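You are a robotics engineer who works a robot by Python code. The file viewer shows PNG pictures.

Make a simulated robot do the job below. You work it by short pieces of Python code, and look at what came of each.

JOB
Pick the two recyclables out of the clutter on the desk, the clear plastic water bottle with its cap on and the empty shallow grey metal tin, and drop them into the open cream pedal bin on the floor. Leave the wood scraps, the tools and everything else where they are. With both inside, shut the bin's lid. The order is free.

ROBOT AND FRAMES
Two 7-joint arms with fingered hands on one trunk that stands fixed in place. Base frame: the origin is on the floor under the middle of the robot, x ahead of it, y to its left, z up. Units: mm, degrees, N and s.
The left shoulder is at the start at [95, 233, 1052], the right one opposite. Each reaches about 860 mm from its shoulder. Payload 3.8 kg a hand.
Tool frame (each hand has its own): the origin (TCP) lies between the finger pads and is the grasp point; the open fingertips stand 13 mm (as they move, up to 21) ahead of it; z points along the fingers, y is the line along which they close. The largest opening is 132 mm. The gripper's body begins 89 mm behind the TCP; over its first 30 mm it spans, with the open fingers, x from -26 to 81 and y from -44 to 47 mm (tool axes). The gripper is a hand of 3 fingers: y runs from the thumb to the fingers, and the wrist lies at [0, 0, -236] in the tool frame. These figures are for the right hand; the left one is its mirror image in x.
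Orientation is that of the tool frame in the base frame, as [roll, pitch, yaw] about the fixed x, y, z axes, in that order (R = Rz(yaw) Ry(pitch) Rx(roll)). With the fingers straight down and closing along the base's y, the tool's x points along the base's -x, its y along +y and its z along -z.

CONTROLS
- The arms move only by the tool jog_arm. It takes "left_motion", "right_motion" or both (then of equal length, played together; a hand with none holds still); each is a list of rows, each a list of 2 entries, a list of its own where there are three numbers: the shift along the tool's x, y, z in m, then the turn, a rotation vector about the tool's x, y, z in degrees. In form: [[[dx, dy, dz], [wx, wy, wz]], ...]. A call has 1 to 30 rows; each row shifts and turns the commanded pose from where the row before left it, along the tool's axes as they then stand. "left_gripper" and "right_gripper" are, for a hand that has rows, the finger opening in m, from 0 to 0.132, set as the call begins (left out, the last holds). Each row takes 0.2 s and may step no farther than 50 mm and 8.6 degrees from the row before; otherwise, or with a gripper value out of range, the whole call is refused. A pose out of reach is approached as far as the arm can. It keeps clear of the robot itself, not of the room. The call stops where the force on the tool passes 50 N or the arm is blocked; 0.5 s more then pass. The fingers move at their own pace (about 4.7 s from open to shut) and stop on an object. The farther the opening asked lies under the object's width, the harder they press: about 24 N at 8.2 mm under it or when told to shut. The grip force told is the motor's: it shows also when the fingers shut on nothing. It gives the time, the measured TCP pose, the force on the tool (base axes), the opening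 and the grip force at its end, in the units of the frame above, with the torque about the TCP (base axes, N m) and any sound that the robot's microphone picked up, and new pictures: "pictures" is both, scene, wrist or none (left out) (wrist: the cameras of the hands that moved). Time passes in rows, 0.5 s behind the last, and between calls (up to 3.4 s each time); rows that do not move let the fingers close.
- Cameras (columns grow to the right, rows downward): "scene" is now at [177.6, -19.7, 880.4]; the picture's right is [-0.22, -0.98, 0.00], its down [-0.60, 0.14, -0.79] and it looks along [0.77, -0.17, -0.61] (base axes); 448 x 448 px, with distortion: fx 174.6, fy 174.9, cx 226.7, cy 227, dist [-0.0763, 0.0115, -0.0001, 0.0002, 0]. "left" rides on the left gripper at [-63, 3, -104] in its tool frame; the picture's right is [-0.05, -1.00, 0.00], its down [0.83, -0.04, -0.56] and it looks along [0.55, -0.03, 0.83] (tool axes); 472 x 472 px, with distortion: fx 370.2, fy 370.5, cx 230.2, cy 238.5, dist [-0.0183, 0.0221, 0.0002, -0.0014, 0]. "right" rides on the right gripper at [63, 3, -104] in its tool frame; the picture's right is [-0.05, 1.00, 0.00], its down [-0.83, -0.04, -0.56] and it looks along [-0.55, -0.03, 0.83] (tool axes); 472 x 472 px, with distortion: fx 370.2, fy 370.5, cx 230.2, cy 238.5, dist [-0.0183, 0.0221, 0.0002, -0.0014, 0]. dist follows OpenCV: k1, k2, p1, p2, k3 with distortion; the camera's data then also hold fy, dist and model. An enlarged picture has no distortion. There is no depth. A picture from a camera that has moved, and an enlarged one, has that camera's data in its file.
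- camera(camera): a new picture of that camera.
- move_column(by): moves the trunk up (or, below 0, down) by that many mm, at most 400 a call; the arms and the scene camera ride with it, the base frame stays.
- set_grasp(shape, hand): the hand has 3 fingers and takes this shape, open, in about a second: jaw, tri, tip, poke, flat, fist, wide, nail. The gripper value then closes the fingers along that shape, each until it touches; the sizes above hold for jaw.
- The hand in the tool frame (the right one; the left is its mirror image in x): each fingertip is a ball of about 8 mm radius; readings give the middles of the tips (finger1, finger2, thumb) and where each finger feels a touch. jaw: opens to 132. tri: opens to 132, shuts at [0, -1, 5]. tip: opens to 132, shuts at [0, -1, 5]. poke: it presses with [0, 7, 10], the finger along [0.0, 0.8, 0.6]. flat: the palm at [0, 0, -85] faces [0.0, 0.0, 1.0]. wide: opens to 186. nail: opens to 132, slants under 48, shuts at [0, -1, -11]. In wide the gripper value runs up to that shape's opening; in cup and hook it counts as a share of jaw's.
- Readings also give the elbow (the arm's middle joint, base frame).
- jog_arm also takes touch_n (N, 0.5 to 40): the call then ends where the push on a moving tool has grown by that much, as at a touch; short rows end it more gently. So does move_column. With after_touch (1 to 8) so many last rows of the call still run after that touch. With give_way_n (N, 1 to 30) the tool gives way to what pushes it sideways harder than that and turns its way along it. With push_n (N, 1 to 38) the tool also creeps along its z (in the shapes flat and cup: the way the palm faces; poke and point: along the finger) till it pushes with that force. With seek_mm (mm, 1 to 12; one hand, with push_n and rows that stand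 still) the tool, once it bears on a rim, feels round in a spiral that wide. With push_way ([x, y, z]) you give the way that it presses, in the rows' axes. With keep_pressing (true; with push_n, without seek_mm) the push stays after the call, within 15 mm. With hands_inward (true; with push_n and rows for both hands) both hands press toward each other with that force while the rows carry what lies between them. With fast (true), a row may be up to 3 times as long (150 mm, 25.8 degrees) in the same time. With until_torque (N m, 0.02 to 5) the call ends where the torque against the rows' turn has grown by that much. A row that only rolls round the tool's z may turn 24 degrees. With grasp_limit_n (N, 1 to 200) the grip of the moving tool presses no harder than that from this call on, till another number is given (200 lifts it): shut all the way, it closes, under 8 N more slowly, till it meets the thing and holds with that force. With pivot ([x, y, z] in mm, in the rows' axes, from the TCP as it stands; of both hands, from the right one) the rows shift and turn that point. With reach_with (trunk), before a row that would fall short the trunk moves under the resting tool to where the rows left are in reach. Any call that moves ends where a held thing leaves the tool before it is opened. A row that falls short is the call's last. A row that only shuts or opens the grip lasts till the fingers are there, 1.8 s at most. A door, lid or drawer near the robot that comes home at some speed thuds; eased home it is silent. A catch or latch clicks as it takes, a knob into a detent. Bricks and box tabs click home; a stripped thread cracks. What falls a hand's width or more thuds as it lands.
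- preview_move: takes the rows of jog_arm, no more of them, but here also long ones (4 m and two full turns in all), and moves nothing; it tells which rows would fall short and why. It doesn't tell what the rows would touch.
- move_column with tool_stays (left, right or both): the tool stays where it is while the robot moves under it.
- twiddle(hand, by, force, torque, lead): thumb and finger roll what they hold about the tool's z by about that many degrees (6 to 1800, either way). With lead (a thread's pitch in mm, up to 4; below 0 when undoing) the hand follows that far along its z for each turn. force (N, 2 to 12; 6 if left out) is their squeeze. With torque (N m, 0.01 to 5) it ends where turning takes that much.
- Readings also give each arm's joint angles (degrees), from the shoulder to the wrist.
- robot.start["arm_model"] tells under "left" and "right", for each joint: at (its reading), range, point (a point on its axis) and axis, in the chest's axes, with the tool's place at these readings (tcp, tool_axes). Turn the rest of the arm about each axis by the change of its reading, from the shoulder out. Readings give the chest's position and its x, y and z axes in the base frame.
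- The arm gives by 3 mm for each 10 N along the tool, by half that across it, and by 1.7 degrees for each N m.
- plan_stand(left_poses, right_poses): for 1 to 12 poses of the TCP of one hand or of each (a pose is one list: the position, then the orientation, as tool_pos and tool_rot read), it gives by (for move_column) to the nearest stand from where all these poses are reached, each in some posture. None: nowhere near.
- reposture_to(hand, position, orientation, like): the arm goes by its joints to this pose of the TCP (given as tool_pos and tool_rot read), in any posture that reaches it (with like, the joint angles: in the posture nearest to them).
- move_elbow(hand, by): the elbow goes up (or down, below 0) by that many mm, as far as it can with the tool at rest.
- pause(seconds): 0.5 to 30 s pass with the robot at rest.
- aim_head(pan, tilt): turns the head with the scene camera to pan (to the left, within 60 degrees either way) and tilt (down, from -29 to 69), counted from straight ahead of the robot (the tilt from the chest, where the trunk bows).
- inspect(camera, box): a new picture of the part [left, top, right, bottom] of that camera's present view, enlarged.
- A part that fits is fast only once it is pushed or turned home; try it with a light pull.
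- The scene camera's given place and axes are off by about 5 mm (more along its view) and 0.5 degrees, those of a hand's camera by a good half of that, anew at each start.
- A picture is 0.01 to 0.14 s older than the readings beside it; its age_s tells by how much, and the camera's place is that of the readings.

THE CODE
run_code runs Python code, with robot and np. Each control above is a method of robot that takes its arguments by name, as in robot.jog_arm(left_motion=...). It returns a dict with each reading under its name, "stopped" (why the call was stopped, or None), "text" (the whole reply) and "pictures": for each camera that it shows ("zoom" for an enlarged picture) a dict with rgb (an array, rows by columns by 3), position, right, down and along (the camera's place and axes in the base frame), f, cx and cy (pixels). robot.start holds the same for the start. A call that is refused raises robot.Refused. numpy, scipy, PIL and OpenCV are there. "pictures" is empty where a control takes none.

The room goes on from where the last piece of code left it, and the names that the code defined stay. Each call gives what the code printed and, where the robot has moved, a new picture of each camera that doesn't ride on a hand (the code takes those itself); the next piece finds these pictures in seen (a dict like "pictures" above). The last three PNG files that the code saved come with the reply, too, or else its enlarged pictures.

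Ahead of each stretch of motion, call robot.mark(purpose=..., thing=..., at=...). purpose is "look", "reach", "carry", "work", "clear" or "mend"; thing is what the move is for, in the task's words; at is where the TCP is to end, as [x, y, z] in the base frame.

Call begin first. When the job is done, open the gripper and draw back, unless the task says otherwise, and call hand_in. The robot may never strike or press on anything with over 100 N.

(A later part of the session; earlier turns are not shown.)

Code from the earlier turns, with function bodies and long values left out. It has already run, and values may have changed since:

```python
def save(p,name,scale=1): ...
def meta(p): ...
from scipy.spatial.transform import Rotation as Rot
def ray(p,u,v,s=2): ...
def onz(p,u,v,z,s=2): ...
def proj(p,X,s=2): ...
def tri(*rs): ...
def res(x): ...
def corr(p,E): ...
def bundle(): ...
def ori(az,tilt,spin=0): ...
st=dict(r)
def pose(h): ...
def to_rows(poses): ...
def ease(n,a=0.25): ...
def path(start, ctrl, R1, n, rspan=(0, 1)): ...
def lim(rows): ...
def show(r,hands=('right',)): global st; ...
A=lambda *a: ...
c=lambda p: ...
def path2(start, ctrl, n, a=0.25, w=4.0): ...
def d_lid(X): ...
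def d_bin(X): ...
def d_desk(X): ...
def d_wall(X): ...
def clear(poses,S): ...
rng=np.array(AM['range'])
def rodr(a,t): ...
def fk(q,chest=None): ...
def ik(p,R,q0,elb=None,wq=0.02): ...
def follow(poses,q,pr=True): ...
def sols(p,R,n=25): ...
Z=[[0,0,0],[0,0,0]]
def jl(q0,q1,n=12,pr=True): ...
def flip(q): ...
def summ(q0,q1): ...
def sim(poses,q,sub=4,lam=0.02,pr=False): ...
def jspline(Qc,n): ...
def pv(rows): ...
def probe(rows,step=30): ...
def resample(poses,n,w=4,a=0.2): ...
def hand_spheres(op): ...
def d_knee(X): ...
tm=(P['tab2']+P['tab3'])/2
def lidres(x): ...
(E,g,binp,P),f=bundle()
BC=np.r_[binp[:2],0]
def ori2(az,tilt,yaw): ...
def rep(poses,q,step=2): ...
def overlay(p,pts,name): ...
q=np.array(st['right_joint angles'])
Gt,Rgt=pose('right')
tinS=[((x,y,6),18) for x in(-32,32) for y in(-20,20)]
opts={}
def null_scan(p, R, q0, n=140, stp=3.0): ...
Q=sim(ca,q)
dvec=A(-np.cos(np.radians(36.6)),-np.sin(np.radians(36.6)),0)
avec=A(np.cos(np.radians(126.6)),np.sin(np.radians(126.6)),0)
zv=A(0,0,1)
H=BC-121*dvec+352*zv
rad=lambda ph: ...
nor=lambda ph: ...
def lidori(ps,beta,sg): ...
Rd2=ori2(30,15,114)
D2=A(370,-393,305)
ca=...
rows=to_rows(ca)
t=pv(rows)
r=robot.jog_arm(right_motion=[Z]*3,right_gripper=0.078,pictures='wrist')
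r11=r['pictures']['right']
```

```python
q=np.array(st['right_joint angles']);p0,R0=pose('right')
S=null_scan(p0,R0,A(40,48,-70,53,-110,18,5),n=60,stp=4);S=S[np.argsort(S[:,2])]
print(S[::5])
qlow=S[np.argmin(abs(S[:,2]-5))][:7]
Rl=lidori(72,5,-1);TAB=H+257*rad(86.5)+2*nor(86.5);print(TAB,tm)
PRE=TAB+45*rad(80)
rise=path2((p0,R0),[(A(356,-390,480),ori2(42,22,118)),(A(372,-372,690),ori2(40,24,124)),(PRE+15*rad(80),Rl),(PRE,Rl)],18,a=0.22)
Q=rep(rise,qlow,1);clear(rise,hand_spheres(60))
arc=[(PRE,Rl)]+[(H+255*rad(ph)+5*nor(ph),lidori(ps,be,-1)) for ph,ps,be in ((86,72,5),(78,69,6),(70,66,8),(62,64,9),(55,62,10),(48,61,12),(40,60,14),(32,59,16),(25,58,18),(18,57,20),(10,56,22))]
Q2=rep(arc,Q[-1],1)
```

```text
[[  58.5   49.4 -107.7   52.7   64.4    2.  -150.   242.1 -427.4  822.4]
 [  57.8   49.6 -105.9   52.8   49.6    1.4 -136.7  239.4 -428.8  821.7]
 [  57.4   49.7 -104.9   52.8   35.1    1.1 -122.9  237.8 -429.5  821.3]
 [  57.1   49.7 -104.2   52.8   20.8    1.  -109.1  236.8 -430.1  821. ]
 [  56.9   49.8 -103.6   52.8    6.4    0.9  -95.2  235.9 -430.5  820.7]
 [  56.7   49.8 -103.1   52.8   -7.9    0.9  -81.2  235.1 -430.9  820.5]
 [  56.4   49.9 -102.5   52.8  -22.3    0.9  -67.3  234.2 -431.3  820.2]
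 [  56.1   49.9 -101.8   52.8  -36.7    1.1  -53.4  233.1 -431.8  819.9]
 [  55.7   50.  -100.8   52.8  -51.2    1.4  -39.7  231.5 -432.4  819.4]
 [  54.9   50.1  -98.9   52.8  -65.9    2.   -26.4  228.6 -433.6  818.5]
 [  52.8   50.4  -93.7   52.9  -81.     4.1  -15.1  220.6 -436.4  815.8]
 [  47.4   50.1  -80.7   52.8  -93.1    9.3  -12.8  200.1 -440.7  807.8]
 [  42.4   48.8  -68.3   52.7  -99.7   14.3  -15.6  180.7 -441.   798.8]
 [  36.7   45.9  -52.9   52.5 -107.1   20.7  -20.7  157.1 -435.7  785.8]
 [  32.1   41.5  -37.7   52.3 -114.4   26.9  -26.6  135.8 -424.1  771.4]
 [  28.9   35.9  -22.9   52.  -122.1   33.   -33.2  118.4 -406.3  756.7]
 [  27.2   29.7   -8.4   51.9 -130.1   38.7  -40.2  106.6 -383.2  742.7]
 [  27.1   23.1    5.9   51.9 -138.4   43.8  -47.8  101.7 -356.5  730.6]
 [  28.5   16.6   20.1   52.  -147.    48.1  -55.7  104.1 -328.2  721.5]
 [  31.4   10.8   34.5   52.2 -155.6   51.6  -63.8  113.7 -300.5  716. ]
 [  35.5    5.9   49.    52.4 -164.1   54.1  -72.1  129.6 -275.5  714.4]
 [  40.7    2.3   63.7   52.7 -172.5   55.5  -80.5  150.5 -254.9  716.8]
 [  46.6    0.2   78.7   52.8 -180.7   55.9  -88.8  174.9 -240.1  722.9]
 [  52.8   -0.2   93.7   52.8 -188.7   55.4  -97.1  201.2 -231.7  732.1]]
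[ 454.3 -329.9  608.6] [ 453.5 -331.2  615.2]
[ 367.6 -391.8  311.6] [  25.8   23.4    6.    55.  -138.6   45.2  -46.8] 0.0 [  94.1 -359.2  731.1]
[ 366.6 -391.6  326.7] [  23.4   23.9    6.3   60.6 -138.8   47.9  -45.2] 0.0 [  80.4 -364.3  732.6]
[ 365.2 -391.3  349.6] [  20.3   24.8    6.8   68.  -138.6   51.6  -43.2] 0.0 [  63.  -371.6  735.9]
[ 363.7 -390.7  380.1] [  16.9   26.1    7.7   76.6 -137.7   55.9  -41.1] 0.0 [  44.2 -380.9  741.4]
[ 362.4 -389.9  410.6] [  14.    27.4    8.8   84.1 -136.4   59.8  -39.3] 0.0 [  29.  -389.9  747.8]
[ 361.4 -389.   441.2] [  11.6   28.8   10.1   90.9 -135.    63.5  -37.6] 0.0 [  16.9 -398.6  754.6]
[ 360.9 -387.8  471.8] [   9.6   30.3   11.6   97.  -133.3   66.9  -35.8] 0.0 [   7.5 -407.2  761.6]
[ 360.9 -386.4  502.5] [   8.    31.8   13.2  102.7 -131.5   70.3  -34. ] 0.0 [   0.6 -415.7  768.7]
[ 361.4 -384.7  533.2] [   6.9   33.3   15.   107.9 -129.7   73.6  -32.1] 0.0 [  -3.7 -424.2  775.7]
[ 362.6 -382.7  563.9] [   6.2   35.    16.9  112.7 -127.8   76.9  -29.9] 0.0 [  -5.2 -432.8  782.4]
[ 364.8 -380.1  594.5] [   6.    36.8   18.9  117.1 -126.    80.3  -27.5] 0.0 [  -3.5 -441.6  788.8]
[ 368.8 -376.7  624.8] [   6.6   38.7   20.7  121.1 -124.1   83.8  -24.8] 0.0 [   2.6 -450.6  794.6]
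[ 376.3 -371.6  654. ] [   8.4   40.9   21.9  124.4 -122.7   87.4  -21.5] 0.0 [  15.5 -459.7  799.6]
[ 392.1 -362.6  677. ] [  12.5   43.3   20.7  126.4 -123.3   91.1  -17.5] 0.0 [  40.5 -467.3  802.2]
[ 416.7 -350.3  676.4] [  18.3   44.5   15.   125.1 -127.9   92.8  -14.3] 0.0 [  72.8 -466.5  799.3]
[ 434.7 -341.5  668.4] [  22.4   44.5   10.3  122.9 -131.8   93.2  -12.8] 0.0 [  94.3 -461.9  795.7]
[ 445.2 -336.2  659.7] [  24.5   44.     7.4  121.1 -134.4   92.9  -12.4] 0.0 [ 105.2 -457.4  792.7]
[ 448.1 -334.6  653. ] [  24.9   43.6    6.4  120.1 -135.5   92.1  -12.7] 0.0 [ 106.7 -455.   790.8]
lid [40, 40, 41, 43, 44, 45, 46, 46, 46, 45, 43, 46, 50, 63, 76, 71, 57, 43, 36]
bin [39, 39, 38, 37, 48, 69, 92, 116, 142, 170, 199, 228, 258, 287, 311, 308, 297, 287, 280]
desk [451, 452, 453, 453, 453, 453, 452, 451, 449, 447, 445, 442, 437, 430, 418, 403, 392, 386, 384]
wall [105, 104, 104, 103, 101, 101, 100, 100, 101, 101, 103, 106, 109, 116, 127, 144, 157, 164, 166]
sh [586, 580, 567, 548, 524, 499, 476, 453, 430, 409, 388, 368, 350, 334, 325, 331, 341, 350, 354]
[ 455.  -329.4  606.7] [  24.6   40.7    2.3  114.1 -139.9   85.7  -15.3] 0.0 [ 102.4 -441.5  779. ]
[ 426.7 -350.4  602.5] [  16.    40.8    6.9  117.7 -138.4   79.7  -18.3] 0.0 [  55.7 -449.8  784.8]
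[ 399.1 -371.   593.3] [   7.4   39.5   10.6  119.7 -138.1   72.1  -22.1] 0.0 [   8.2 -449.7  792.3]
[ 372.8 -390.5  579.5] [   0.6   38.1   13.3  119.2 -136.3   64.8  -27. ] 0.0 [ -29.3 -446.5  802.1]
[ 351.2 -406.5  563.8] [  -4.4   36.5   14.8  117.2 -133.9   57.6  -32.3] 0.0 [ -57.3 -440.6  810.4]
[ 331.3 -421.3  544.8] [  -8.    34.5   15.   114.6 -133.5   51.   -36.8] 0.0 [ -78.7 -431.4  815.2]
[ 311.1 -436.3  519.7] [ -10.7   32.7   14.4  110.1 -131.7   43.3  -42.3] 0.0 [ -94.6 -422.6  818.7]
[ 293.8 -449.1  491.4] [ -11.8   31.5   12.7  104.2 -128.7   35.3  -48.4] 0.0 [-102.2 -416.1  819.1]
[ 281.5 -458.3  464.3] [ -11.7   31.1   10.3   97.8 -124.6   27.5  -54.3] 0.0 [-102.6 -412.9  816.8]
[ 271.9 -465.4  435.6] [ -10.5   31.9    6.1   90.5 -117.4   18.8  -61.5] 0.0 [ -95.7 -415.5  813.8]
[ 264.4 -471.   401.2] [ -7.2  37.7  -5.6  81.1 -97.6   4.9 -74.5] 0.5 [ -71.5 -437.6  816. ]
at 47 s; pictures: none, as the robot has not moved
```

```python
H=BC-126*dvec+353*zv
def lp(ph,r_,n_,a_=0): return H+r_*rad(ph)+n_*nor(ph)+a_*avec
robot.mark(purpose='reach',thing="the bin's lid",at=list(map(float,lp(85.5,250,5,10))))
r=robot.move_elbow(hand='right',by=-100);show(r)
```

```text
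t: 47.2
right_tool_pos: [368.1, -391.9, 304.1]
right_tool_rot: [-165.2, 1.7, -65.8]
right_force: [0.6, -0.4, 0.3]
right_torque: [-0.05, 0.03, 0.01]
right_grip_width: 77.7
right_gripper_force: 0.0
right_shape: jaw
right_fingertips: [[12.1, 46.1, 5.8], [-12.6, 46.8, 5.9], [0.8, -47.6, 4.0]]
right_joint angles: [59.0, 49.5, -108.5, 53.3, -106.1, -2.1, 21.1]
right_elbow: [247.5, -424.1, 823.2]
right hand out of reach, approached as far as the arm can: row 1
trunk travel left (down, up): [-344.0, 137.0]
chest position: [48.1, 0.6, 1044.7]
chest axes: [[0.8702, 0.0, -0.4928], [0.0, 1.0, 0.0], [0.4928, 0.0, 0.8702]]
head pan, tilt: [-13.9, 38.0]
at 47 s; pictures: scene
```

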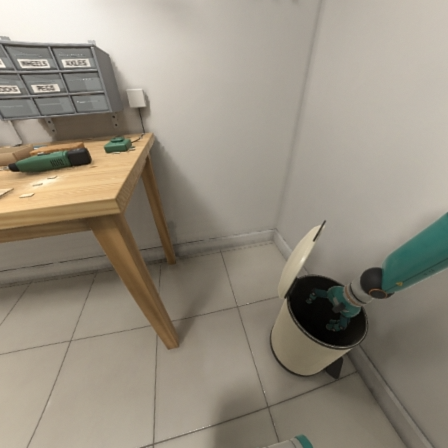

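```python
q=np.array(st['right_joint angles']);p0,R0=pose('right')
Rl=lidori(72,5,-1);GL=lp(85.5,250,5,10);PRE=GL+45*rad(82)
for az,tl in ((30,20),(15,28),(0,30),(-10,32),(-15,25)):
    rise=path2((p0,R0),[(A(372,-395,400),ori2(az,tl,114)),(A(362,-388,530),ori2(az+8,tl-2,118)),(A(368,-366,690),ori2(25,20,124)),(PRE+15*rad(80),Rl),(PRE,Rl)],20,a=0.22)
    print(az,tl);Q=rep(rise,q,3);print(pv(to_rows(rise))[:200])
```

```text
30 20
[ 368.4 -392.1  310.5] [  56.9   51.4 -102.7   55.3 -107.6    0.    18. ] 0.2 [ 235.3 -437.2  826.5]
[ 369.7 -393.3  367.8] [  43.9   62.9  -74.9   74.4 -129.    12.7   22. ] 0.0 [ 183.5 -492.8  857.6]
[ 367.9 -392.1  451.8] [  39.5   76.3  -67.    94.7 -134.2   19.    27.6] 0.0 [ 164.2 -532.8  921.1]
[ 364.  -386.   535.2] [  40.7   89.3  -65.1  111.2 -131.6   23.9   29.3] 0.0 [ 161.2 -551.6  992.6]
[ 365.4 -375.9  617.8] [  42.6  101.5  -61.8  125.1 -130.2   27.6   32.1] 0.0 [ 153.9 -554.5 1062.3]
[ 399.3 -349.2  677.8] [  50.2  103.8  -56.7  131.1 -122.1   38.2   28.2] 0.0 [ 160.1 -550.8 1081.2]
[ 444.3 -324.6  653.1] [  55.6   91.1  -56.4  123.2 -122.2   48.1   24.9] 0.0 [ 194.  -544.  1019.3]
every row is in reach
15 28
[ 368.3 -392.1  309.9] [  54.4   51.6  -97.5   55.4 -109.7    1.7   16.2] 0.3 [ 226.  -440.5  823.1]
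[ 369.7 -393.2  362.8] [  32.7   58.7  -57.9   74.7 -143.6   15.3   23.7] 0.0 [ 139.3 -489.4  833.7]
[ 368.2 -392.4  445.8] [  19.3   67.3  -42.2   95.4 -154.7   21.5   30.4] 0.0 [  92.6 -525.9  878.3]
[ 364.  -386.4  530.7] [  16.2   81.8  -38.7  112.2 -149.    26.1   33.6] 0.0 [ 101.9 -554.8  954.9]
[ 365.2 -376.3  614.9] [  17.    97.7  -35.7  125.5 -139.4   29.    35.8] 0.0 [ 126.5 -560.9 1042.1]
[ 398.1 -349.9  677.9] [  28.7  101.1  -32.6  130.2 -120.1   41.5   24.8] 0.0 [ 146.5 -555.7 1064.8]
[ 444.2 -324.6  653.2] [  40.    85.3  -36.   122.5 -121.9   55.6   18.9] 0.0 [ 172.  -546.8  981.1]
every row is in reach
0 30
[ 368.3 -392.1  309.5] [  52.6   51.7  -93.3   55.6 -112.5    3.6   15.9] 0.4 [ 219.2 -442.5  820.5]
[ 369.7 -393.2  359.7] [  29.1   55.7  -51.7   75.9 -154.8   20.5   28.6] 0.0 [ 123.3 -482.4  821.1]
[ 368.5 -392.5  441.6] [  12.    57.3  -29.8   97.3 -164.    31.1   26.4] 3.5 [  50.7 -502.4  841.4]
[ 364.1 -386.7  528. ] [   6.5   70.5  -24.3  114.5 -156.6   37.3   27.3] 0.0 [  54.2 -540.8  909.1]
[ 365.1 -376.6  612.8] [   4.1   88.2  -18.3  126.6 -141.2   38.9   29.3] 0.0 [  89.6 -563.6 1001.2]
[ 396.9 -350.6  678. ] [  16.7   96.4  -17.8  129.7 -119.2   46.2   20.8] 0.0 [ 130.2 -560.2 1042.1]
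[ 444.1 -324.7  653.3] [  34.    80.6  -26.9  122.2 -122.4   60.5   15.2] 0.0 [ 159.  -545.   955.6]
every row is in reach
-10 32
[ 368.3 -392.1  309.2] [  51.6   51.7  -91.1   55.7 -114.3    4.6   16. ] 0.4 [ 215.7 -443.3  819.1]
[ 369.6 -393.1  356.9] [  28.1   54.   -49.6   76.3 -160.6   23.8   31.5] 0.0 [ 117.7 -477.1  814. ]
[ 368.7 -392.6  437.6] [   6.9   43.5  -16.2   97.7 -164.    38.    11.2] 14.3 [   7.2 -456.4  798.6]
[ 364.1 -386.9  525.8] [   0.    48.7   -6.7  115.6 -158.3   49.2    3.9] 0.0 [ -15.  -482.2  832.8]
[ 365.  -376.9  611.1] [  -1.7   61.5    1.2  127.5 -139.9   58.9    4.4] 0.0 [   8.7 -526.3  890.1]
[ 395.5 -351.4  678.1] [   9.2   71.6    3.4  129.4 -121.2   69.2    5. ] 0.0 [  73.6 -546.7  923.4]
[ 444.  -324.7  653.5] [  26.1   66.5  -10.7  121.7 -126.1   73.7    5.4] 0.0 [ 129.5 -524.9  885.3]
every row is in reach
-15 25
[ 368.3 -392.1  309.6] [  52.3   51.7  -92.3   55.8 -113.9    4.7   16.6] 0.4 [ 218.3 -442.8  820.3]
[ 369.7 -393.2  360.3] [  32.9   56.8  -56.6   77.5 -156.1   26.5   33.5] 0.0 [ 140.2 -482.4  825.5]
[ 368.4 -392.5  442.7] [  21.1   62.4  -41.8  100.  -164.    42.7   36.8] 9.5 [  95.  -511.3  854.2]
[ 364.1 -386.6  528.9] [  16.6   75.   -35.4  116.9 -158.    47.2   35.3] 0.0 [  94.8 -544.7  920.1]
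[ 365.1 -376.6  613.1] [  15.    92.2  -30.   128.1 -142.7   42.5   35.4] 0.0 [ 117.4 -561.9 1014.3]
[ 397.  -350.5  678. ] [  23.9  100.   -27.2  130.1 -119.9   42.7   23.8] 0.0 [ 141.6 -557.1 1059.6]
[ 444.1 -324.7  653.3] [  37.5   83.6  -32.3  122.4 -122.    57.4   17.5] 0.0 [ 167.1 -546.5  971.8]
every row is in reach
at 47 s; pictures: scene
```

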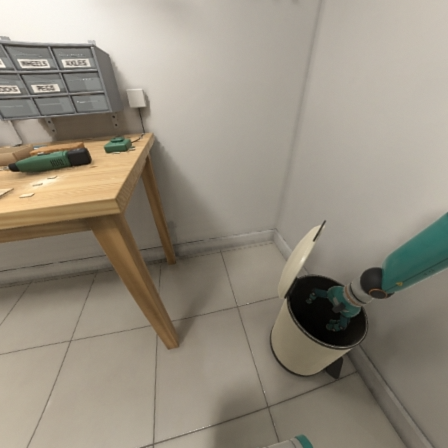

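```python
up1=path2((p0,R0),[(A(366,-390,378),ori2(38,21,117))],5)
rep(up1,q,1);t=pv(to_rows(up1));print(t)
robot.mark(purpose='clear',thing='open cream pedal bin',at=[366,-390,378])
r=robot.jog_arm(right_motion=to_rows(up1),right_gripper=0.038);st.update(r);print(r['stopped'],r['right_joint angles'],r['right_elbow'])
if r['right_joint angles'][5]>5:
    robot.mark(purpose='reach',thing="the bin's lid",at=list(map(float,GL)))
    r=robot.move_elbow(hand='right',by=float(730-r['right_elbow'][2]));show(r)
```

```text
[ 367.8 -391.7  313.6] [  56.6   52.2 -102.    56.4 -107.9   -0.1   17.3] 0.2 [ 233.8 -440.9  829. ]
[ 367.3 -391.2  331.9] [  51.5   56.8  -90.3   62.9 -114.3    3.9   14.8] 0.1 [ 213.2 -463.8  838.9]
[ 366.8 -390.7  350.2] [  48.4   60.4  -84.4   68.4 -118.6    5.6   15. ] 0.0 [ 200.2 -480.2  850.5]
[ 366.3 -390.2  368.5] [  46.4   63.7  -80.9   73.4 -121.1    6.1   15.3] 0.0 [ 191.  -493.5  863.1]
[ 366. -390.  378.] [  45.5   65.4  -79.6   75.8 -122.     6.1   15.4] 0.0 [ 187.1 -499.5  870. ]
every row is in reach
None [44.0, 65.4, -76.7, 76.5, -123.2, 7.6, 14.9] [183.6, -501.9, 868.0]
t: 51.5
right_tool_pos: [366.0, -389.3, 380.5]
right_tool_rot: [-159.1, 3.8, -62.7]
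right_force: [0.4, -0.1, -0.2]
right_torque: [-0.01, 0.01, 0.0]
right_grip_width: 38.4
right_gripper_force: 0.0
right_shape: jaw
right_fingertips: [[11.8, 27.4, 5.3], [-11.7, 27.1, 4.5], [-0.3, -28.0, 4.1]]
right_joint angles: [16.8, 23.7, 11.8, 75.5, -134.9, 55.5, -48.4]
right_elbow: [43.0, -369.5, 734.0]
trunk travel left (down, up): [-344.0, 137.0]
chest position: [48.1, 0.5, 1044.3]
chest axes: [[0.8699, 0.0, -0.4932], [0.0, 1.0, 0.0001], [0.4932, -0.0001, 0.8699]]
head pan, tilt: [-13.9, 38.0]
at 52 s; pictures: scene
```

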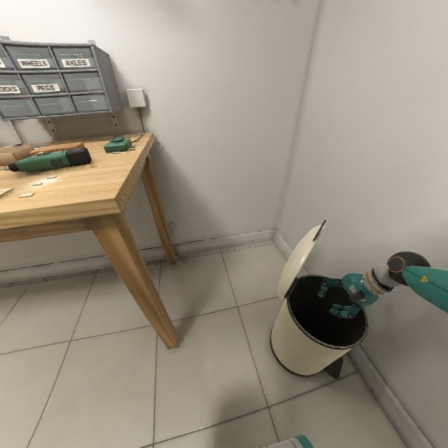

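```python
q=np.array(st['right_joint angles']);p0,R0=pose('right')
Rl=lidori(74,6,-1);GL=lp(85.5,252,4,8);PRE=GL+38*rad(84)
rise=path2((p0,R0),[(A(372,-375,560),ori2(36,19,122)),(A(385,-362,672),ori2(30,17,126)),(PRE+24*rad(84),Rl),(PRE,Rl)],15,a=0.25)
Q=rep(rise,q,1);clear(rise,hand_spheres(38));rows=to_rows(rise);print(lim(rows));t=pv(rows);print(t)
if t.startswith('every') and min(fk(x)[2][3][1] for x in Q)>-470:
    r=robot.jog_arm(right_motion=rows,pictures='wrist');show(r)
    r12=r['pictures']['right'];r12['cam']=2;overlay(r12,[P['tab1'],P['tab2'],P['tab3']],'r12.png')
    z12=robot.inspect(camera='scene',box=[270,170,390,290])['pictures']['zoom'];z12['cam']=0;overlay(z12,[P['tab1'],P['tab2'],P['tab3']],'z12.png')
```

```text
[ 366.3 -388.7  388.2] [  16.    23.9   11.9   77.8 -135.2   56.7  -47.3] 0.0 [  37.2 -372.5  737.8]
[ 366.8 -387.4  403.9] [  14.8   24.4   12.1   82.  -136.1   59.1  -45.1] 0.0 [  30.7 -375.7  740.1]
[ 367.7 -385.5  427.6] [  13.3   25.2   12.3   87.9 -137.    62.7  -42.2] 0.0 [  22.8 -380.7  743.7]
[ 368.8 -383.   457.8] [  11.9   26.4   12.8   94.7 -137.6   67.2  -39. ] 0.0 [  15.6 -387.5  748.4]
[ 370.1 -380.5  487.9] [  10.9   27.7   13.5  100.9 -137.8   71.7  -36. ] 0.0 [  11.4 -394.9  753.2]
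[ 371.6 -377.9  518.1] [  10.3   29.2   14.3  106.5 -137.5   76.2  -33.3] 0.0 [  10.  -402.8  757.9]
[ 373.2 -375.2  548.2] [  10.3   30.8   15.2  111.7 -136.8   80.7  -30.6] 0.0 [  11.6 -411.1  762.6]
[ 375.1 -372.4  578.2] [  10.7   32.6   16.3  116.4 -135.7   85.3  -28. ] 0.0 [  16.3 -419.8  767.2]
[ 377.7 -369.4  608.1] [  11.7   34.5   17.5  120.6 -134.3   90.   -25.4] 0.0 [  24.3 -428.7  771.8]
[ 382.5 -365.1  637.5] [  13.7   36.6   18.3  124.1 -133.    94.7  -22.5] 0.0 [  37.7 -437.2  776.1]
[ 395.5 -356.2  662.4] [  17.6   38.4   17.3  126.3 -132.9   99.1  -19.1] 0.0 [  61.4 -442.6  778.1]
[ 419.5 -341.7  668.7] [  22.9   38.8   13.2  125.3 -136.1  100.8  -16.2] 0.0 [  91.1 -438.8  775.4]
[ 438.6 -330.3  661.6] [  26.2   38.1    9.3  122.9 -139.6  100.2  -15.1] 0.0 [ 109.1 -431.6  771.7]
[ 447.2 -325.1  649.8] [  27.2   37.3    7.1  120.8 -141.9   98.4  -15.2] 0.0 [ 113.8 -426.3  768.5]
[ 448.7 -324.1  642.3] [  27.    36.9    6.4  119.9 -142.7   97.3  -15.5] 0.0 [ 112.6 -424.3  767. ]
lid [54, 53, 52, 50, 47, 44, 41, 38, 35, 40, 46, 57, 58, 43, 28, 21]
bin [59, 63, 74, 93, 117, 141, 167, 194, 222, 250, 278, 300, 302, 291, 278, 271]
desk [458, 457, 456, 453, 450, 446, 443, 439, 435, 431, 425, 414, 396, 378, 370, 368]
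wall [99, 100, 101, 104, 107, 110, 113, 117, 121, 125, 131, 142, 160, 173, 179, 180]
sh [527, 521, 507, 487, 462, 438, 415, 393, 372, 353, 336, 326, 331, 342, 352, 356]
(np.float64(30.30004678834563), np.float64(1.792441143567175))
every row is in reach
t: 54.9
right_tool_pos: [449.3, -323.1, 640.3]
right_tool_rot: [-163.9, -5.6, -54.7]
right_force: [-0.5, -0.4, 0.3]
right_torque: [0.0, 0.01, 0.0]
right_grip_width: 38.4
right_gripper_force: 0.1
right_shape: jaw
right_fingertips: [[11.8, 27.4, 5.3], [-11.7, 27.1, 4.5], [-0.3, -28.0, 4.1]]
right_joint angles: [26.8, 42.8, 2.8, 119.5, -138.7, 93.2, -11.1]
right_elbow: [116.4, -448.5, 787.1]
right joints allow a turn about the tool's z of: [210.0, -190.0]
trunk travel left (down, up): [-344.0, 137.0]
chest position: [46.8, -0.5, 1043.7]
chest axes: [[0.8697, 0.0, -0.4936], [0.0, 1.0, 0.0], [0.4936, 0.0, 0.8697]]
head pan, tilt: [-13.9, 38.0]
at 55 s; pictures: scene, r12.png, z12.png
```

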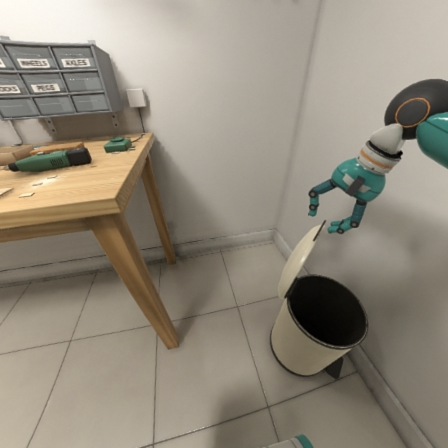

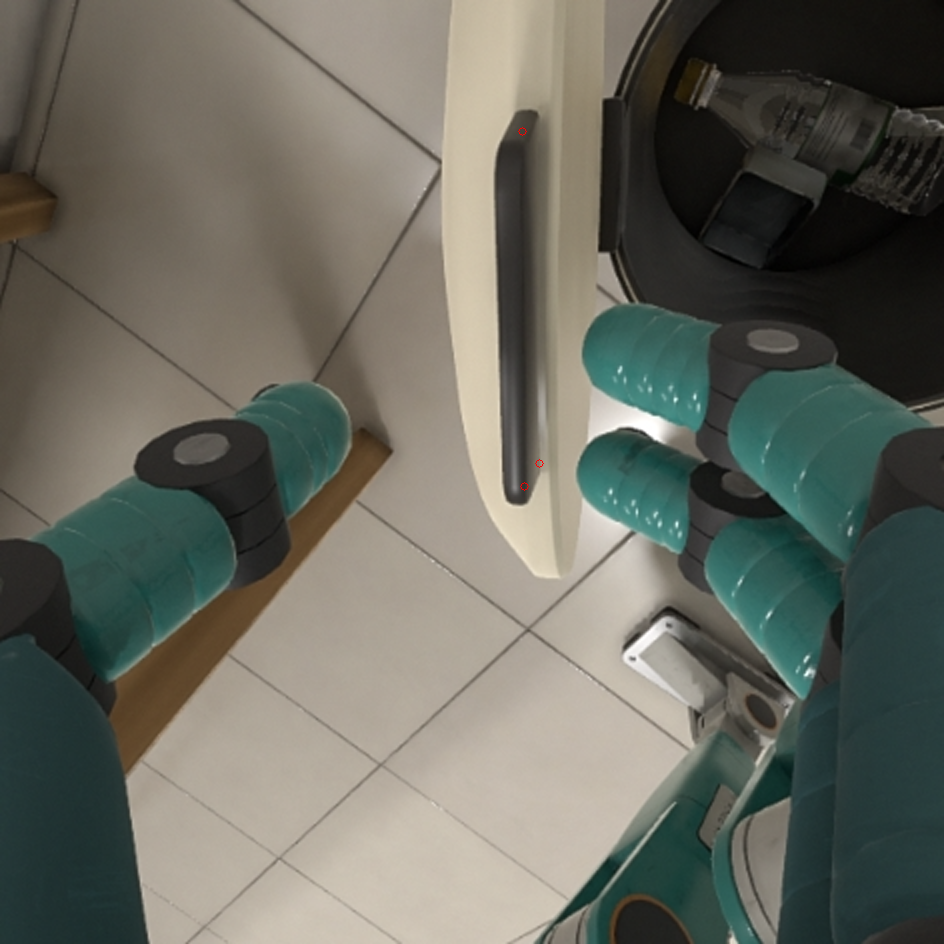

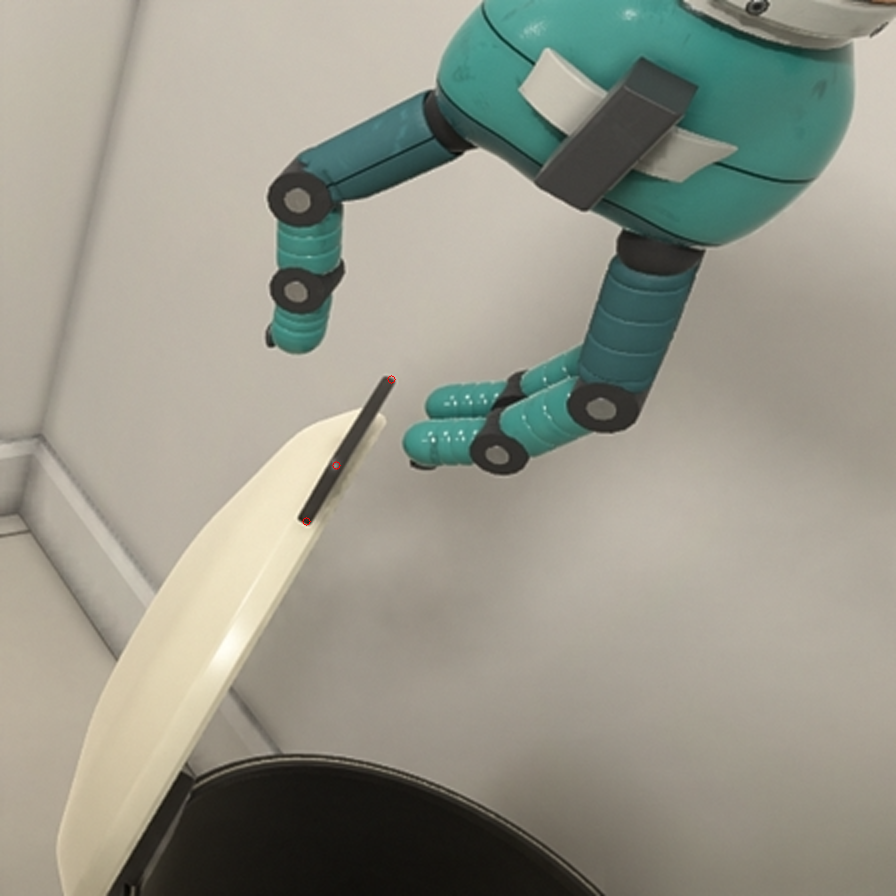

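```python
q=np.array(st['right_joint angles']);p0,R0=pose('right')
psi=lambda ph:np.interp(ph,[0,10,40,85.5],[58,58,63,74]);bet=lambda ph:np.interp(ph,[0,10,85.5],[18,18,6])
dn=path2((p0,R0),[(GL,Rl)],4)
arc=[(lp(ph,252,4,8),lidori(psi(ph),bet(ph),-1)) for ph in 85.5-30.5*ease(9)[1:]]
ch=dn+arc;Q=rep(ch,q,2);rows=to_rows(ch);print(lim(rows));t=pv(rows);print(t)
robot.mark(purpose='work',thing="the bin's lid",at=list(map(float,lp(3,255,4,8))))
r=robot.jog_arm(right_motion=rows,pictures='wrist');show(r)
r13=r['pictures']['right'];r13['cam']=2
tabpts=lambda ph:[lp(ph,262,0,33),lp(ph,262,0,-33),lp(ph,240,0,37)]
overlay(r13,tabpts(55),'r13.png')
z13=robot.inspect(camera='scene',box=[260,190,440,370])['pictures']['zoom'];z13['cam']=0;overlay(z13,tabpts(55),'z13.png')
```

```text
[ 449.8 -322.8  633.5] [  26.8   42.2    1.9  118.6 -139.7   92.1  -11.3] 0.0 [ 113.8 -447.   783.2]
[ 451.4 -322.   611.4] [  26.2   41.     0.2  115.9 -141.9   88.9  -12.3] 0.0 [ 109.4 -441.4  778.1]
[ 446.8 -325.5  604.1] [  24.6   40.7    0.4  115.8 -142.5   87.1  -12.9] 0.0 [ 100.6 -441.9  777.4]
[ 420.6 -345.   599. ] [  17.    41.2    3.9  119.1 -142.2   82.3  -14.8] 0.0 [  60.1 -450.6  783.2]
[ 392.2 -366.1  588.4] [   8.8   40.7    7.3  121.  -142.    75.5  -18. ] 0.0 [  15.4 -454.   792.1]
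[ 365.4 -386.   572.7] [   1.4   39.3    9.9  120.7 -141.6   67.4  -22.1] 0.0 [ -25.2 -451.1  802.1]
[ 351.2 -396.6  561.7] [  -2.2   38.2   10.8  119.7 -141.1   62.5  -24.8] 0.0 [ -44.9 -447.6  807.6]
(np.float64(18.481253929076704), np.float64(1.215852200580099))
every row is in reach
t: 58.0
right_tool_pos: [351.4, -397.2, 562.0]
right_tool_rot: [-156.6, -10.1, -57.7]
right_force: [-0.9, 0.0, -0.4]
right_torque: [0.0, -0.01, -0.02]
right_grip_width: 38.8
right_gripper_force: 0.0
right_shape: jaw
right_fingertips: [[12.7, 28.5, 4.9], [-11.7, 27.1, 4.5], [-0.3, -28.0, 4.1]]
right_touch: [[12.5, 21.8, 3.9], -, -]
right_joint angles: [-2.5, 38.6, 10.8, 119.8, -141.3, 62.5, -24.4]
right_elbow: [-45.2, -447.6, 809.2]
right joints allow a turn about the tool's z of: [250.0, -210.0]
trunk travel left (down, up): [-344.0, 137.0]
chest position: [49.1, -0.1, 1044.7]
chest axes: [[0.8703, 0.0, -0.4926], [0.0, 1.0, 0.0], [0.4926, 0.0, 0.8703]]
head pan, tilt: [-13.9, 38.0]
at 58 s; pictures: scene, r13.png, z13.png
```

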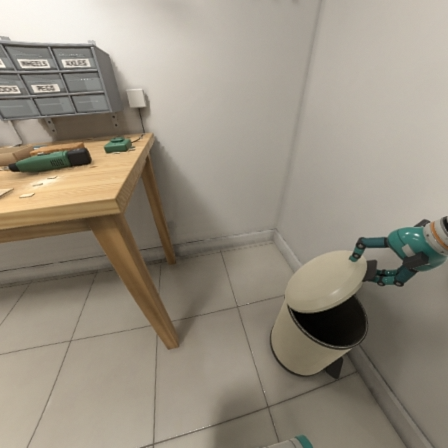

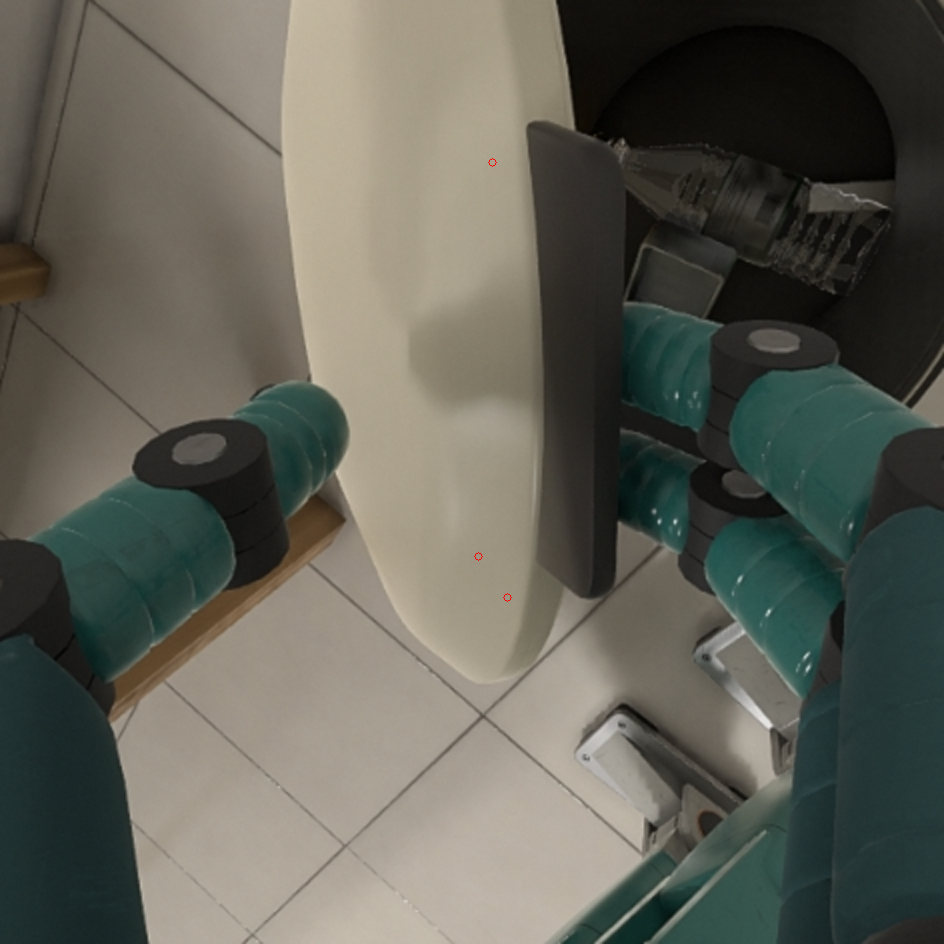

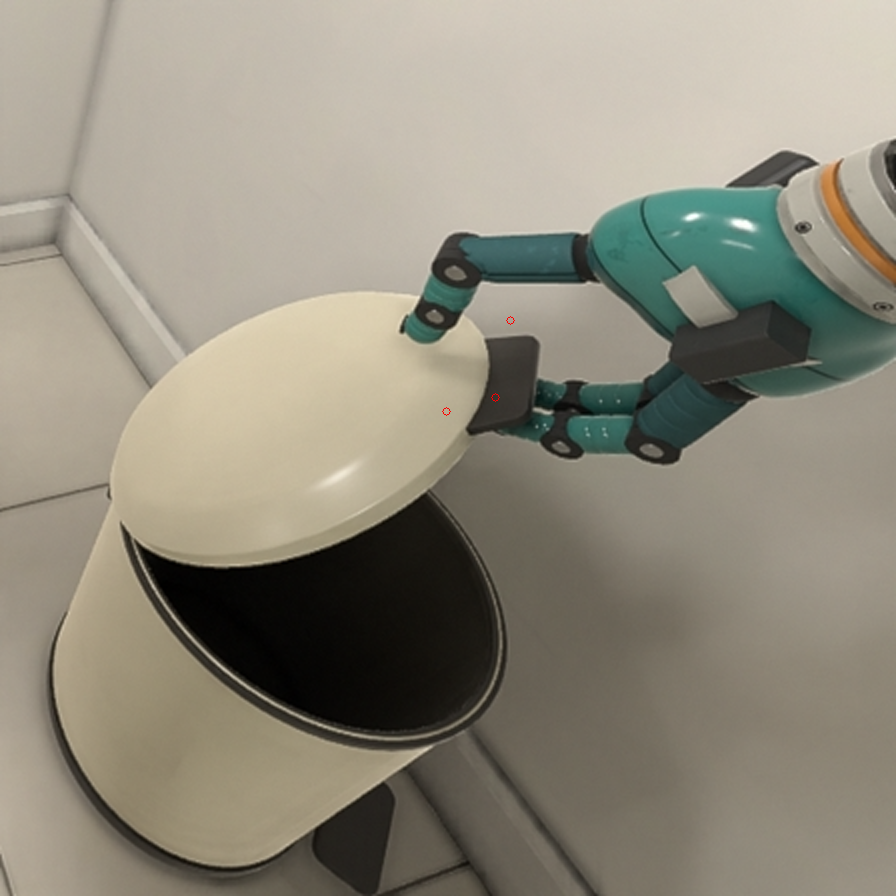

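```python
def lidcoord(X):
    v=X-H;return np.hypot(v@dvec,v[2]),np.degrees(np.arctan2(v[2],v@dvec)),v@avec
for a_,b_ in (((618,152),(536,339)),((608,592),(529,424))):
    X,e=tri(ray(c(r13),*a_),ray(c(z13),*b_));print(X,e,np.round(lidcoord(X),1))
q=np.array(st['right_joint angles']);p0,R0=pose('right')
for f_ in st['right_fingertips']: print(np.round(lidcoord(p0+R0.apply(f_)),1))
def tcp_for(F,R,op): return F-R.apply([0,op/2+8.3,5])
ph0=lidcoord(p0+R0.apply([0,27.5,5]));print(ph0)
seg=[(p0,R0)];n=14
for i,u in enumerate(ease(n)[1:]):
    ph=ph0[1]+(4.5-ph0[1])*u;rr=np.interp(ph,[4.5,14,ph0[1]],[259,254,ph0[0]])
    R=lidori(np.interp(ph,[4.5,ph0[1]],[60,psi(55)]),11,-1);op=min(68,38+5.6*(i+1))
    seg.append((tcp_for(lp(ph,rr,0,8),R,op),R))
Q=rep(seg,q,1)
cam=[A(x,y,z) for x in(50,81) for y in(-24,30) for z in(-130,-89)]
print([int(min(min((p+R.apply(k))[1] for k in cam),(p+R.apply([0,0,-236]))[1]-52)+596) for p,R in seg])
p,R=seg[-1];print('thumb',np.round(lidcoord(p+R.apply([0,-43,4])),1),p+R.apply([0,-43,4]))
print(pv(to_rows(seg)),lim(to_rows(seg)))
```

```text
[ 356.9 -444.1  561.8] [0.5, 0.5] [266.2  51.7 -33.6]
[ 316.2 -391.4  561.2] [0.7, 0.7] [266.4  51.4  33. ]
[257.1  49.6  -6.1]
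[252.6  49.6  18. ]
[244.4  62.2   6.9]
(np.float64(254.3625280724814), np.float64(49.608067835064894), np.float64(6.380147394361357))
[ 349.4 -396.7  560.2] [  -3.1   38.1   10.6  119.7 -141.3   61.4  -24.9] 0.0 [ -47.  -446.7  810.3]
[ 345.7 -399.5  554.9] [  -3.8   37.9   10.6  118.8 -140.9   59.8  -25.9] 0.0 [ -51.2 -445.6  811.5]
[ 339.3 -404.2  545.7] [  -5.    37.5   10.6  117.2 -140.1   57.1  -27.7] 0.0 [ -57.6 -443.9  813.4]
[ 331.8 -409.7  533.8] [  -6.1   37.    10.4  115.1 -138.9   53.8  -30. ] 0.0 [ -64.  -441.8  815.2]
[ 325.1 -414.7  521.2] [  -6.9   36.6   10.   112.6 -137.7   50.6  -32.4] 0.0 [ -68.6 -439.8  816.2]
[ 317.9 -420.1  507.1] [  -7.5   36.3    9.4  109.7 -136.1   47.1  -35.1] 0.0 [ -72.2 -438.2  817. ]
[ 310.9 -425.3  492. ] [  -7.8   36.1    8.6  106.5 -134.1   43.4  -38. ] 0.0 [ -74.2 -436.9  817.2]
[ 304.7 -429.9  476.3] [  -7.8   36.     7.5  102.9 -131.9   39.9  -41.1] 0.0 [ -74.2 -436.   816.4]
[ 299.4 -433.8  460.1] [  -7.3   36.     6.1   99.1 -129.2   36.3  -44.5] 0.0 [ -72.3 -435.6  814.7]
[ 295.1 -437.   443.5] [  -6.5   36.1    4.5   95.  -125.9   32.9  -48.2] 0.0 [ -68.3 -435.4  812.2]
[ 290.4 -440.5  426.9] [  -5.5   36.5    2.6   90.7 -121.6   29.3  -52.6] 0.0 [ -63.2 -436.2  809.8]
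[ 286.9 -443.1  412.8] [  -4.5   36.8    0.8   86.8 -117.    26.3  -57.1] 0.0 [ -57.5 -436.9  807.3]
[ 285.  -444.5  403.3] [  -3.6   37.    -0.4   84.1 -113.4   24.5  -60.6] 0.0 [ -53.  -437.1  805. ]
[ 284.1 -445.1  398.7] [  -3.1   37.    -1.    82.7 -111.5   23.7  -62.5] 0.0 [ -50.7 -437.   803.7]
[105, 104, 101, 96, 90, 84, 78, 72, 67, 62, 58, 54, 51, 49, 48]
thumb [195.5  19.1   8.2] [ 316.1 -422.4  416.8]
every row is in reach (np.float64(17.56909672251806), np.float64(0.5868498909997085))
at 58 s; pictures: scene
```

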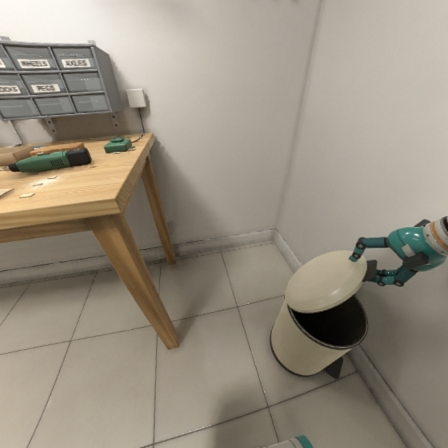

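```python
seg=[(p0,R0)]
phs=ph0[1]-np.cumsum([1.0,2.2,3.5,4.5,5,5,5,5,4.5,4,3.4,2.8,2.2,1.8,1.5,1.3,1.2,1.0])
for i,ph in enumerate(phs):
    rr=np.interp(ph,[-6,4,14,ph0[1]],[263.5,262.5,256,ph0[0]])
    R=lidori(np.interp(ph,[-3,ph0[1]],[54,psi(55)]),np.interp(ph,[-3,ph0[1]],[13,11]),-1);op=min(76,38+5.6*(i+1))
    seg.append((tcp_for(lp(ph,rr,0,8),R,op),R))
print(phs);Q=rep(seg,q,3)
print([int(min(min((p+R.apply(k))[1] for k in cam),(p+R.apply([0,0,-236]))[1]-52)+596) for p,R in seg])
p,R=seg[-1];print('thumb',p+R.apply([0,-47,4]),[ (np.linalg.norm((p+R.apply([x,46.3,5])-BC)[:2]).round(1),(p+R.apply([x,46.3,5]))[2].round(1)) for x in (12,-12)])
o,d=ray(c(r13),310,375)
print('dome tangent line (r,n):',[(round((o+t*d-H)@rad(51.5)),round((o+t*d-H)@nor(51.5)),round((o+t*d-H)@avec)) for t in (150,175,200,225)])
o,d=ray(c(r13),282,110)
print([(round((o+t*d-H)@rad(51.5)),round((o+t*d-H)@nor(51.5)),round((o+t*d-H)@avec)) for t in (150,175,200,225)])
print(pv(to_rows(seg)),lim(to_rows(seg)))
```

```text
[48.6 46.4 42.9 38.4 33.4 28.4 23.4 18.4 13.9  9.9  6.5  3.7  1.5 -0.3
 -1.8 -3.1 -4.3 -5.3]
[ 349.5 -396.6  560.4] [  -3.1   38.1   10.6  119.7 -141.3   61.3  -24.9] 0.0 [ -47.2 -446.6  810.3]
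[ 329.7 -411.3  532.7] [  -7.    36.6   10.7  114.7 -138.3   51.7  -31.1] 0.0 [ -69.2 -440.   816.8]
[ 306.  -428.8  481.7] [  -8.9   35.8    7.7  103.4 -130.1   37.   -42.4] 0.0 [ -80.3 -434.8  819.3]
[ 288.4 -441.8  426.8] [  -6.6   37.9    0.3   88.7 -111.8   22.2  -59.9] 0.0 [ -66.3 -441.5  816.3]
[ 281.3 -447.1  390.4] [ -2.9  35.2  -1.   77.3 -89.2  19.5 -85.8] 0.0 [ -52.7 -428.7  798. ]
[ 280.7 -447.5  370. ] [  0.1  30.4   3.1  70.2 -81.9  23.  -99.4] 0.0 [ -43.9 -407.7  778.9]
[105, 104, 101, 95, 87, 80, 73, 67, 61, 56, 51, 47, 45, 44, 43, 43, 43, 43, 43]
thumb [ 314.  -423.9  384.3] [(np.float64(137.9), np.float64(330.9)), (np.float64(136.2), np.float64(326.5))]
dome tangent line (r,n): [(216, 41, 4), (192, 40, 10), (168, 39, 16), (144, 38, 22)]
[(212, 39, -44), (187, 38, -45), (162, 37, -47), (138, 36, -49)]
every row is in reach (np.float64(21.804473225935595), np.float64(1.2150023516249513))
at 58 s; pictures: scene
```

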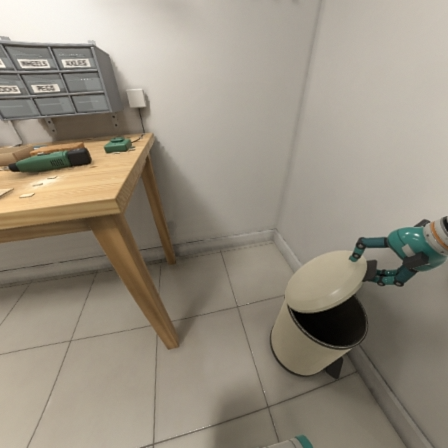

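```python
seg=[(p0,R0)]
phs=ph0[1]-np.cumsum([1.0,2.2,3.5,4.5,5,5,5,5,4.5,4,3.4,2.8,2.2,1.8,1.4,1.1,0.9])
for i,ph in enumerate(phs):
    rr=np.interp(ph,[-6,4,14,ph0[1]],[263.5,262.5,256,ph0[0]])
    R=lidori(np.interp(ph,[-3,ph0[1]],[54,psi(55)]),np.interp(ph,[-3,ph0[1]],[13,11]),-1);op=min(86,38+5.6*(i+1))
    seg.append((tcp_for(lp(ph,rr,0,8),R,op),R))
rows=to_rows(seg);t=pv(rows);print(t,seg[-1][0])
if t.startswith('every'):
    robot.mark(purpose='work',thing="the bin's lid",at=list(map(float,seg[-1][0])))
    r=robot.jog_arm(right_motion=rows,right_gripper=0.086,pictures='wrist');show(r)
    r14=r['pictures']['right'];r14['cam']=2;overlay(r14,tabpts(0),'r14.png')
    z14=robot.inspect(camera='scene',box=[260,240,410,390])['pictures']['zoom'];z14['cam']=0;overlay(z14,tabpts(0),'z14.png')
    save(robot.inspect(camera='left',box=[10,205,210,405])['pictures']['zoom'],'l14.png',2)
```

```text
every row is in reach [ 284.  -445.   370.1]
t: 61.8
right_tool_pos: [282.2, -445.3, 370.0]
right_tool_rot: [-143.1, -10.8, -61.0]
right_force: [-0.6, -0.8, -0.1]
right_torque: [-0.01, 0.0, 0.01]
right_grip_width: 86.1
right_gripper_force: 0.0
right_shape: jaw
right_fingertips: [[11.7, 50.7, 5.3], [-12.0, 50.6, 5.0], [0.0, -51.8, 4.7]]
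right_joint angles: [0.4, 30.5, 2.8, 70.4, -81.7, 22.7, -99.5]
right_elbow: [-43.9, -407.4, 777.4]
right joints allow a turn about the tool's z of: [360.0, -70.0]
trunk travel left (down, up): [-344.0, 137.0]
chest position: [49.1, -0.1, 1044.7]
chest axes: [[0.8703, 0.0, -0.4926], [0.0, 1.0, 0.0], [0.4926, 0.0, 0.8703]]
head pan, tilt: [-13.9, 38.0]
heard: thud
at 62 s; pictures: scene, r14.png, z14.png, l14.png
```

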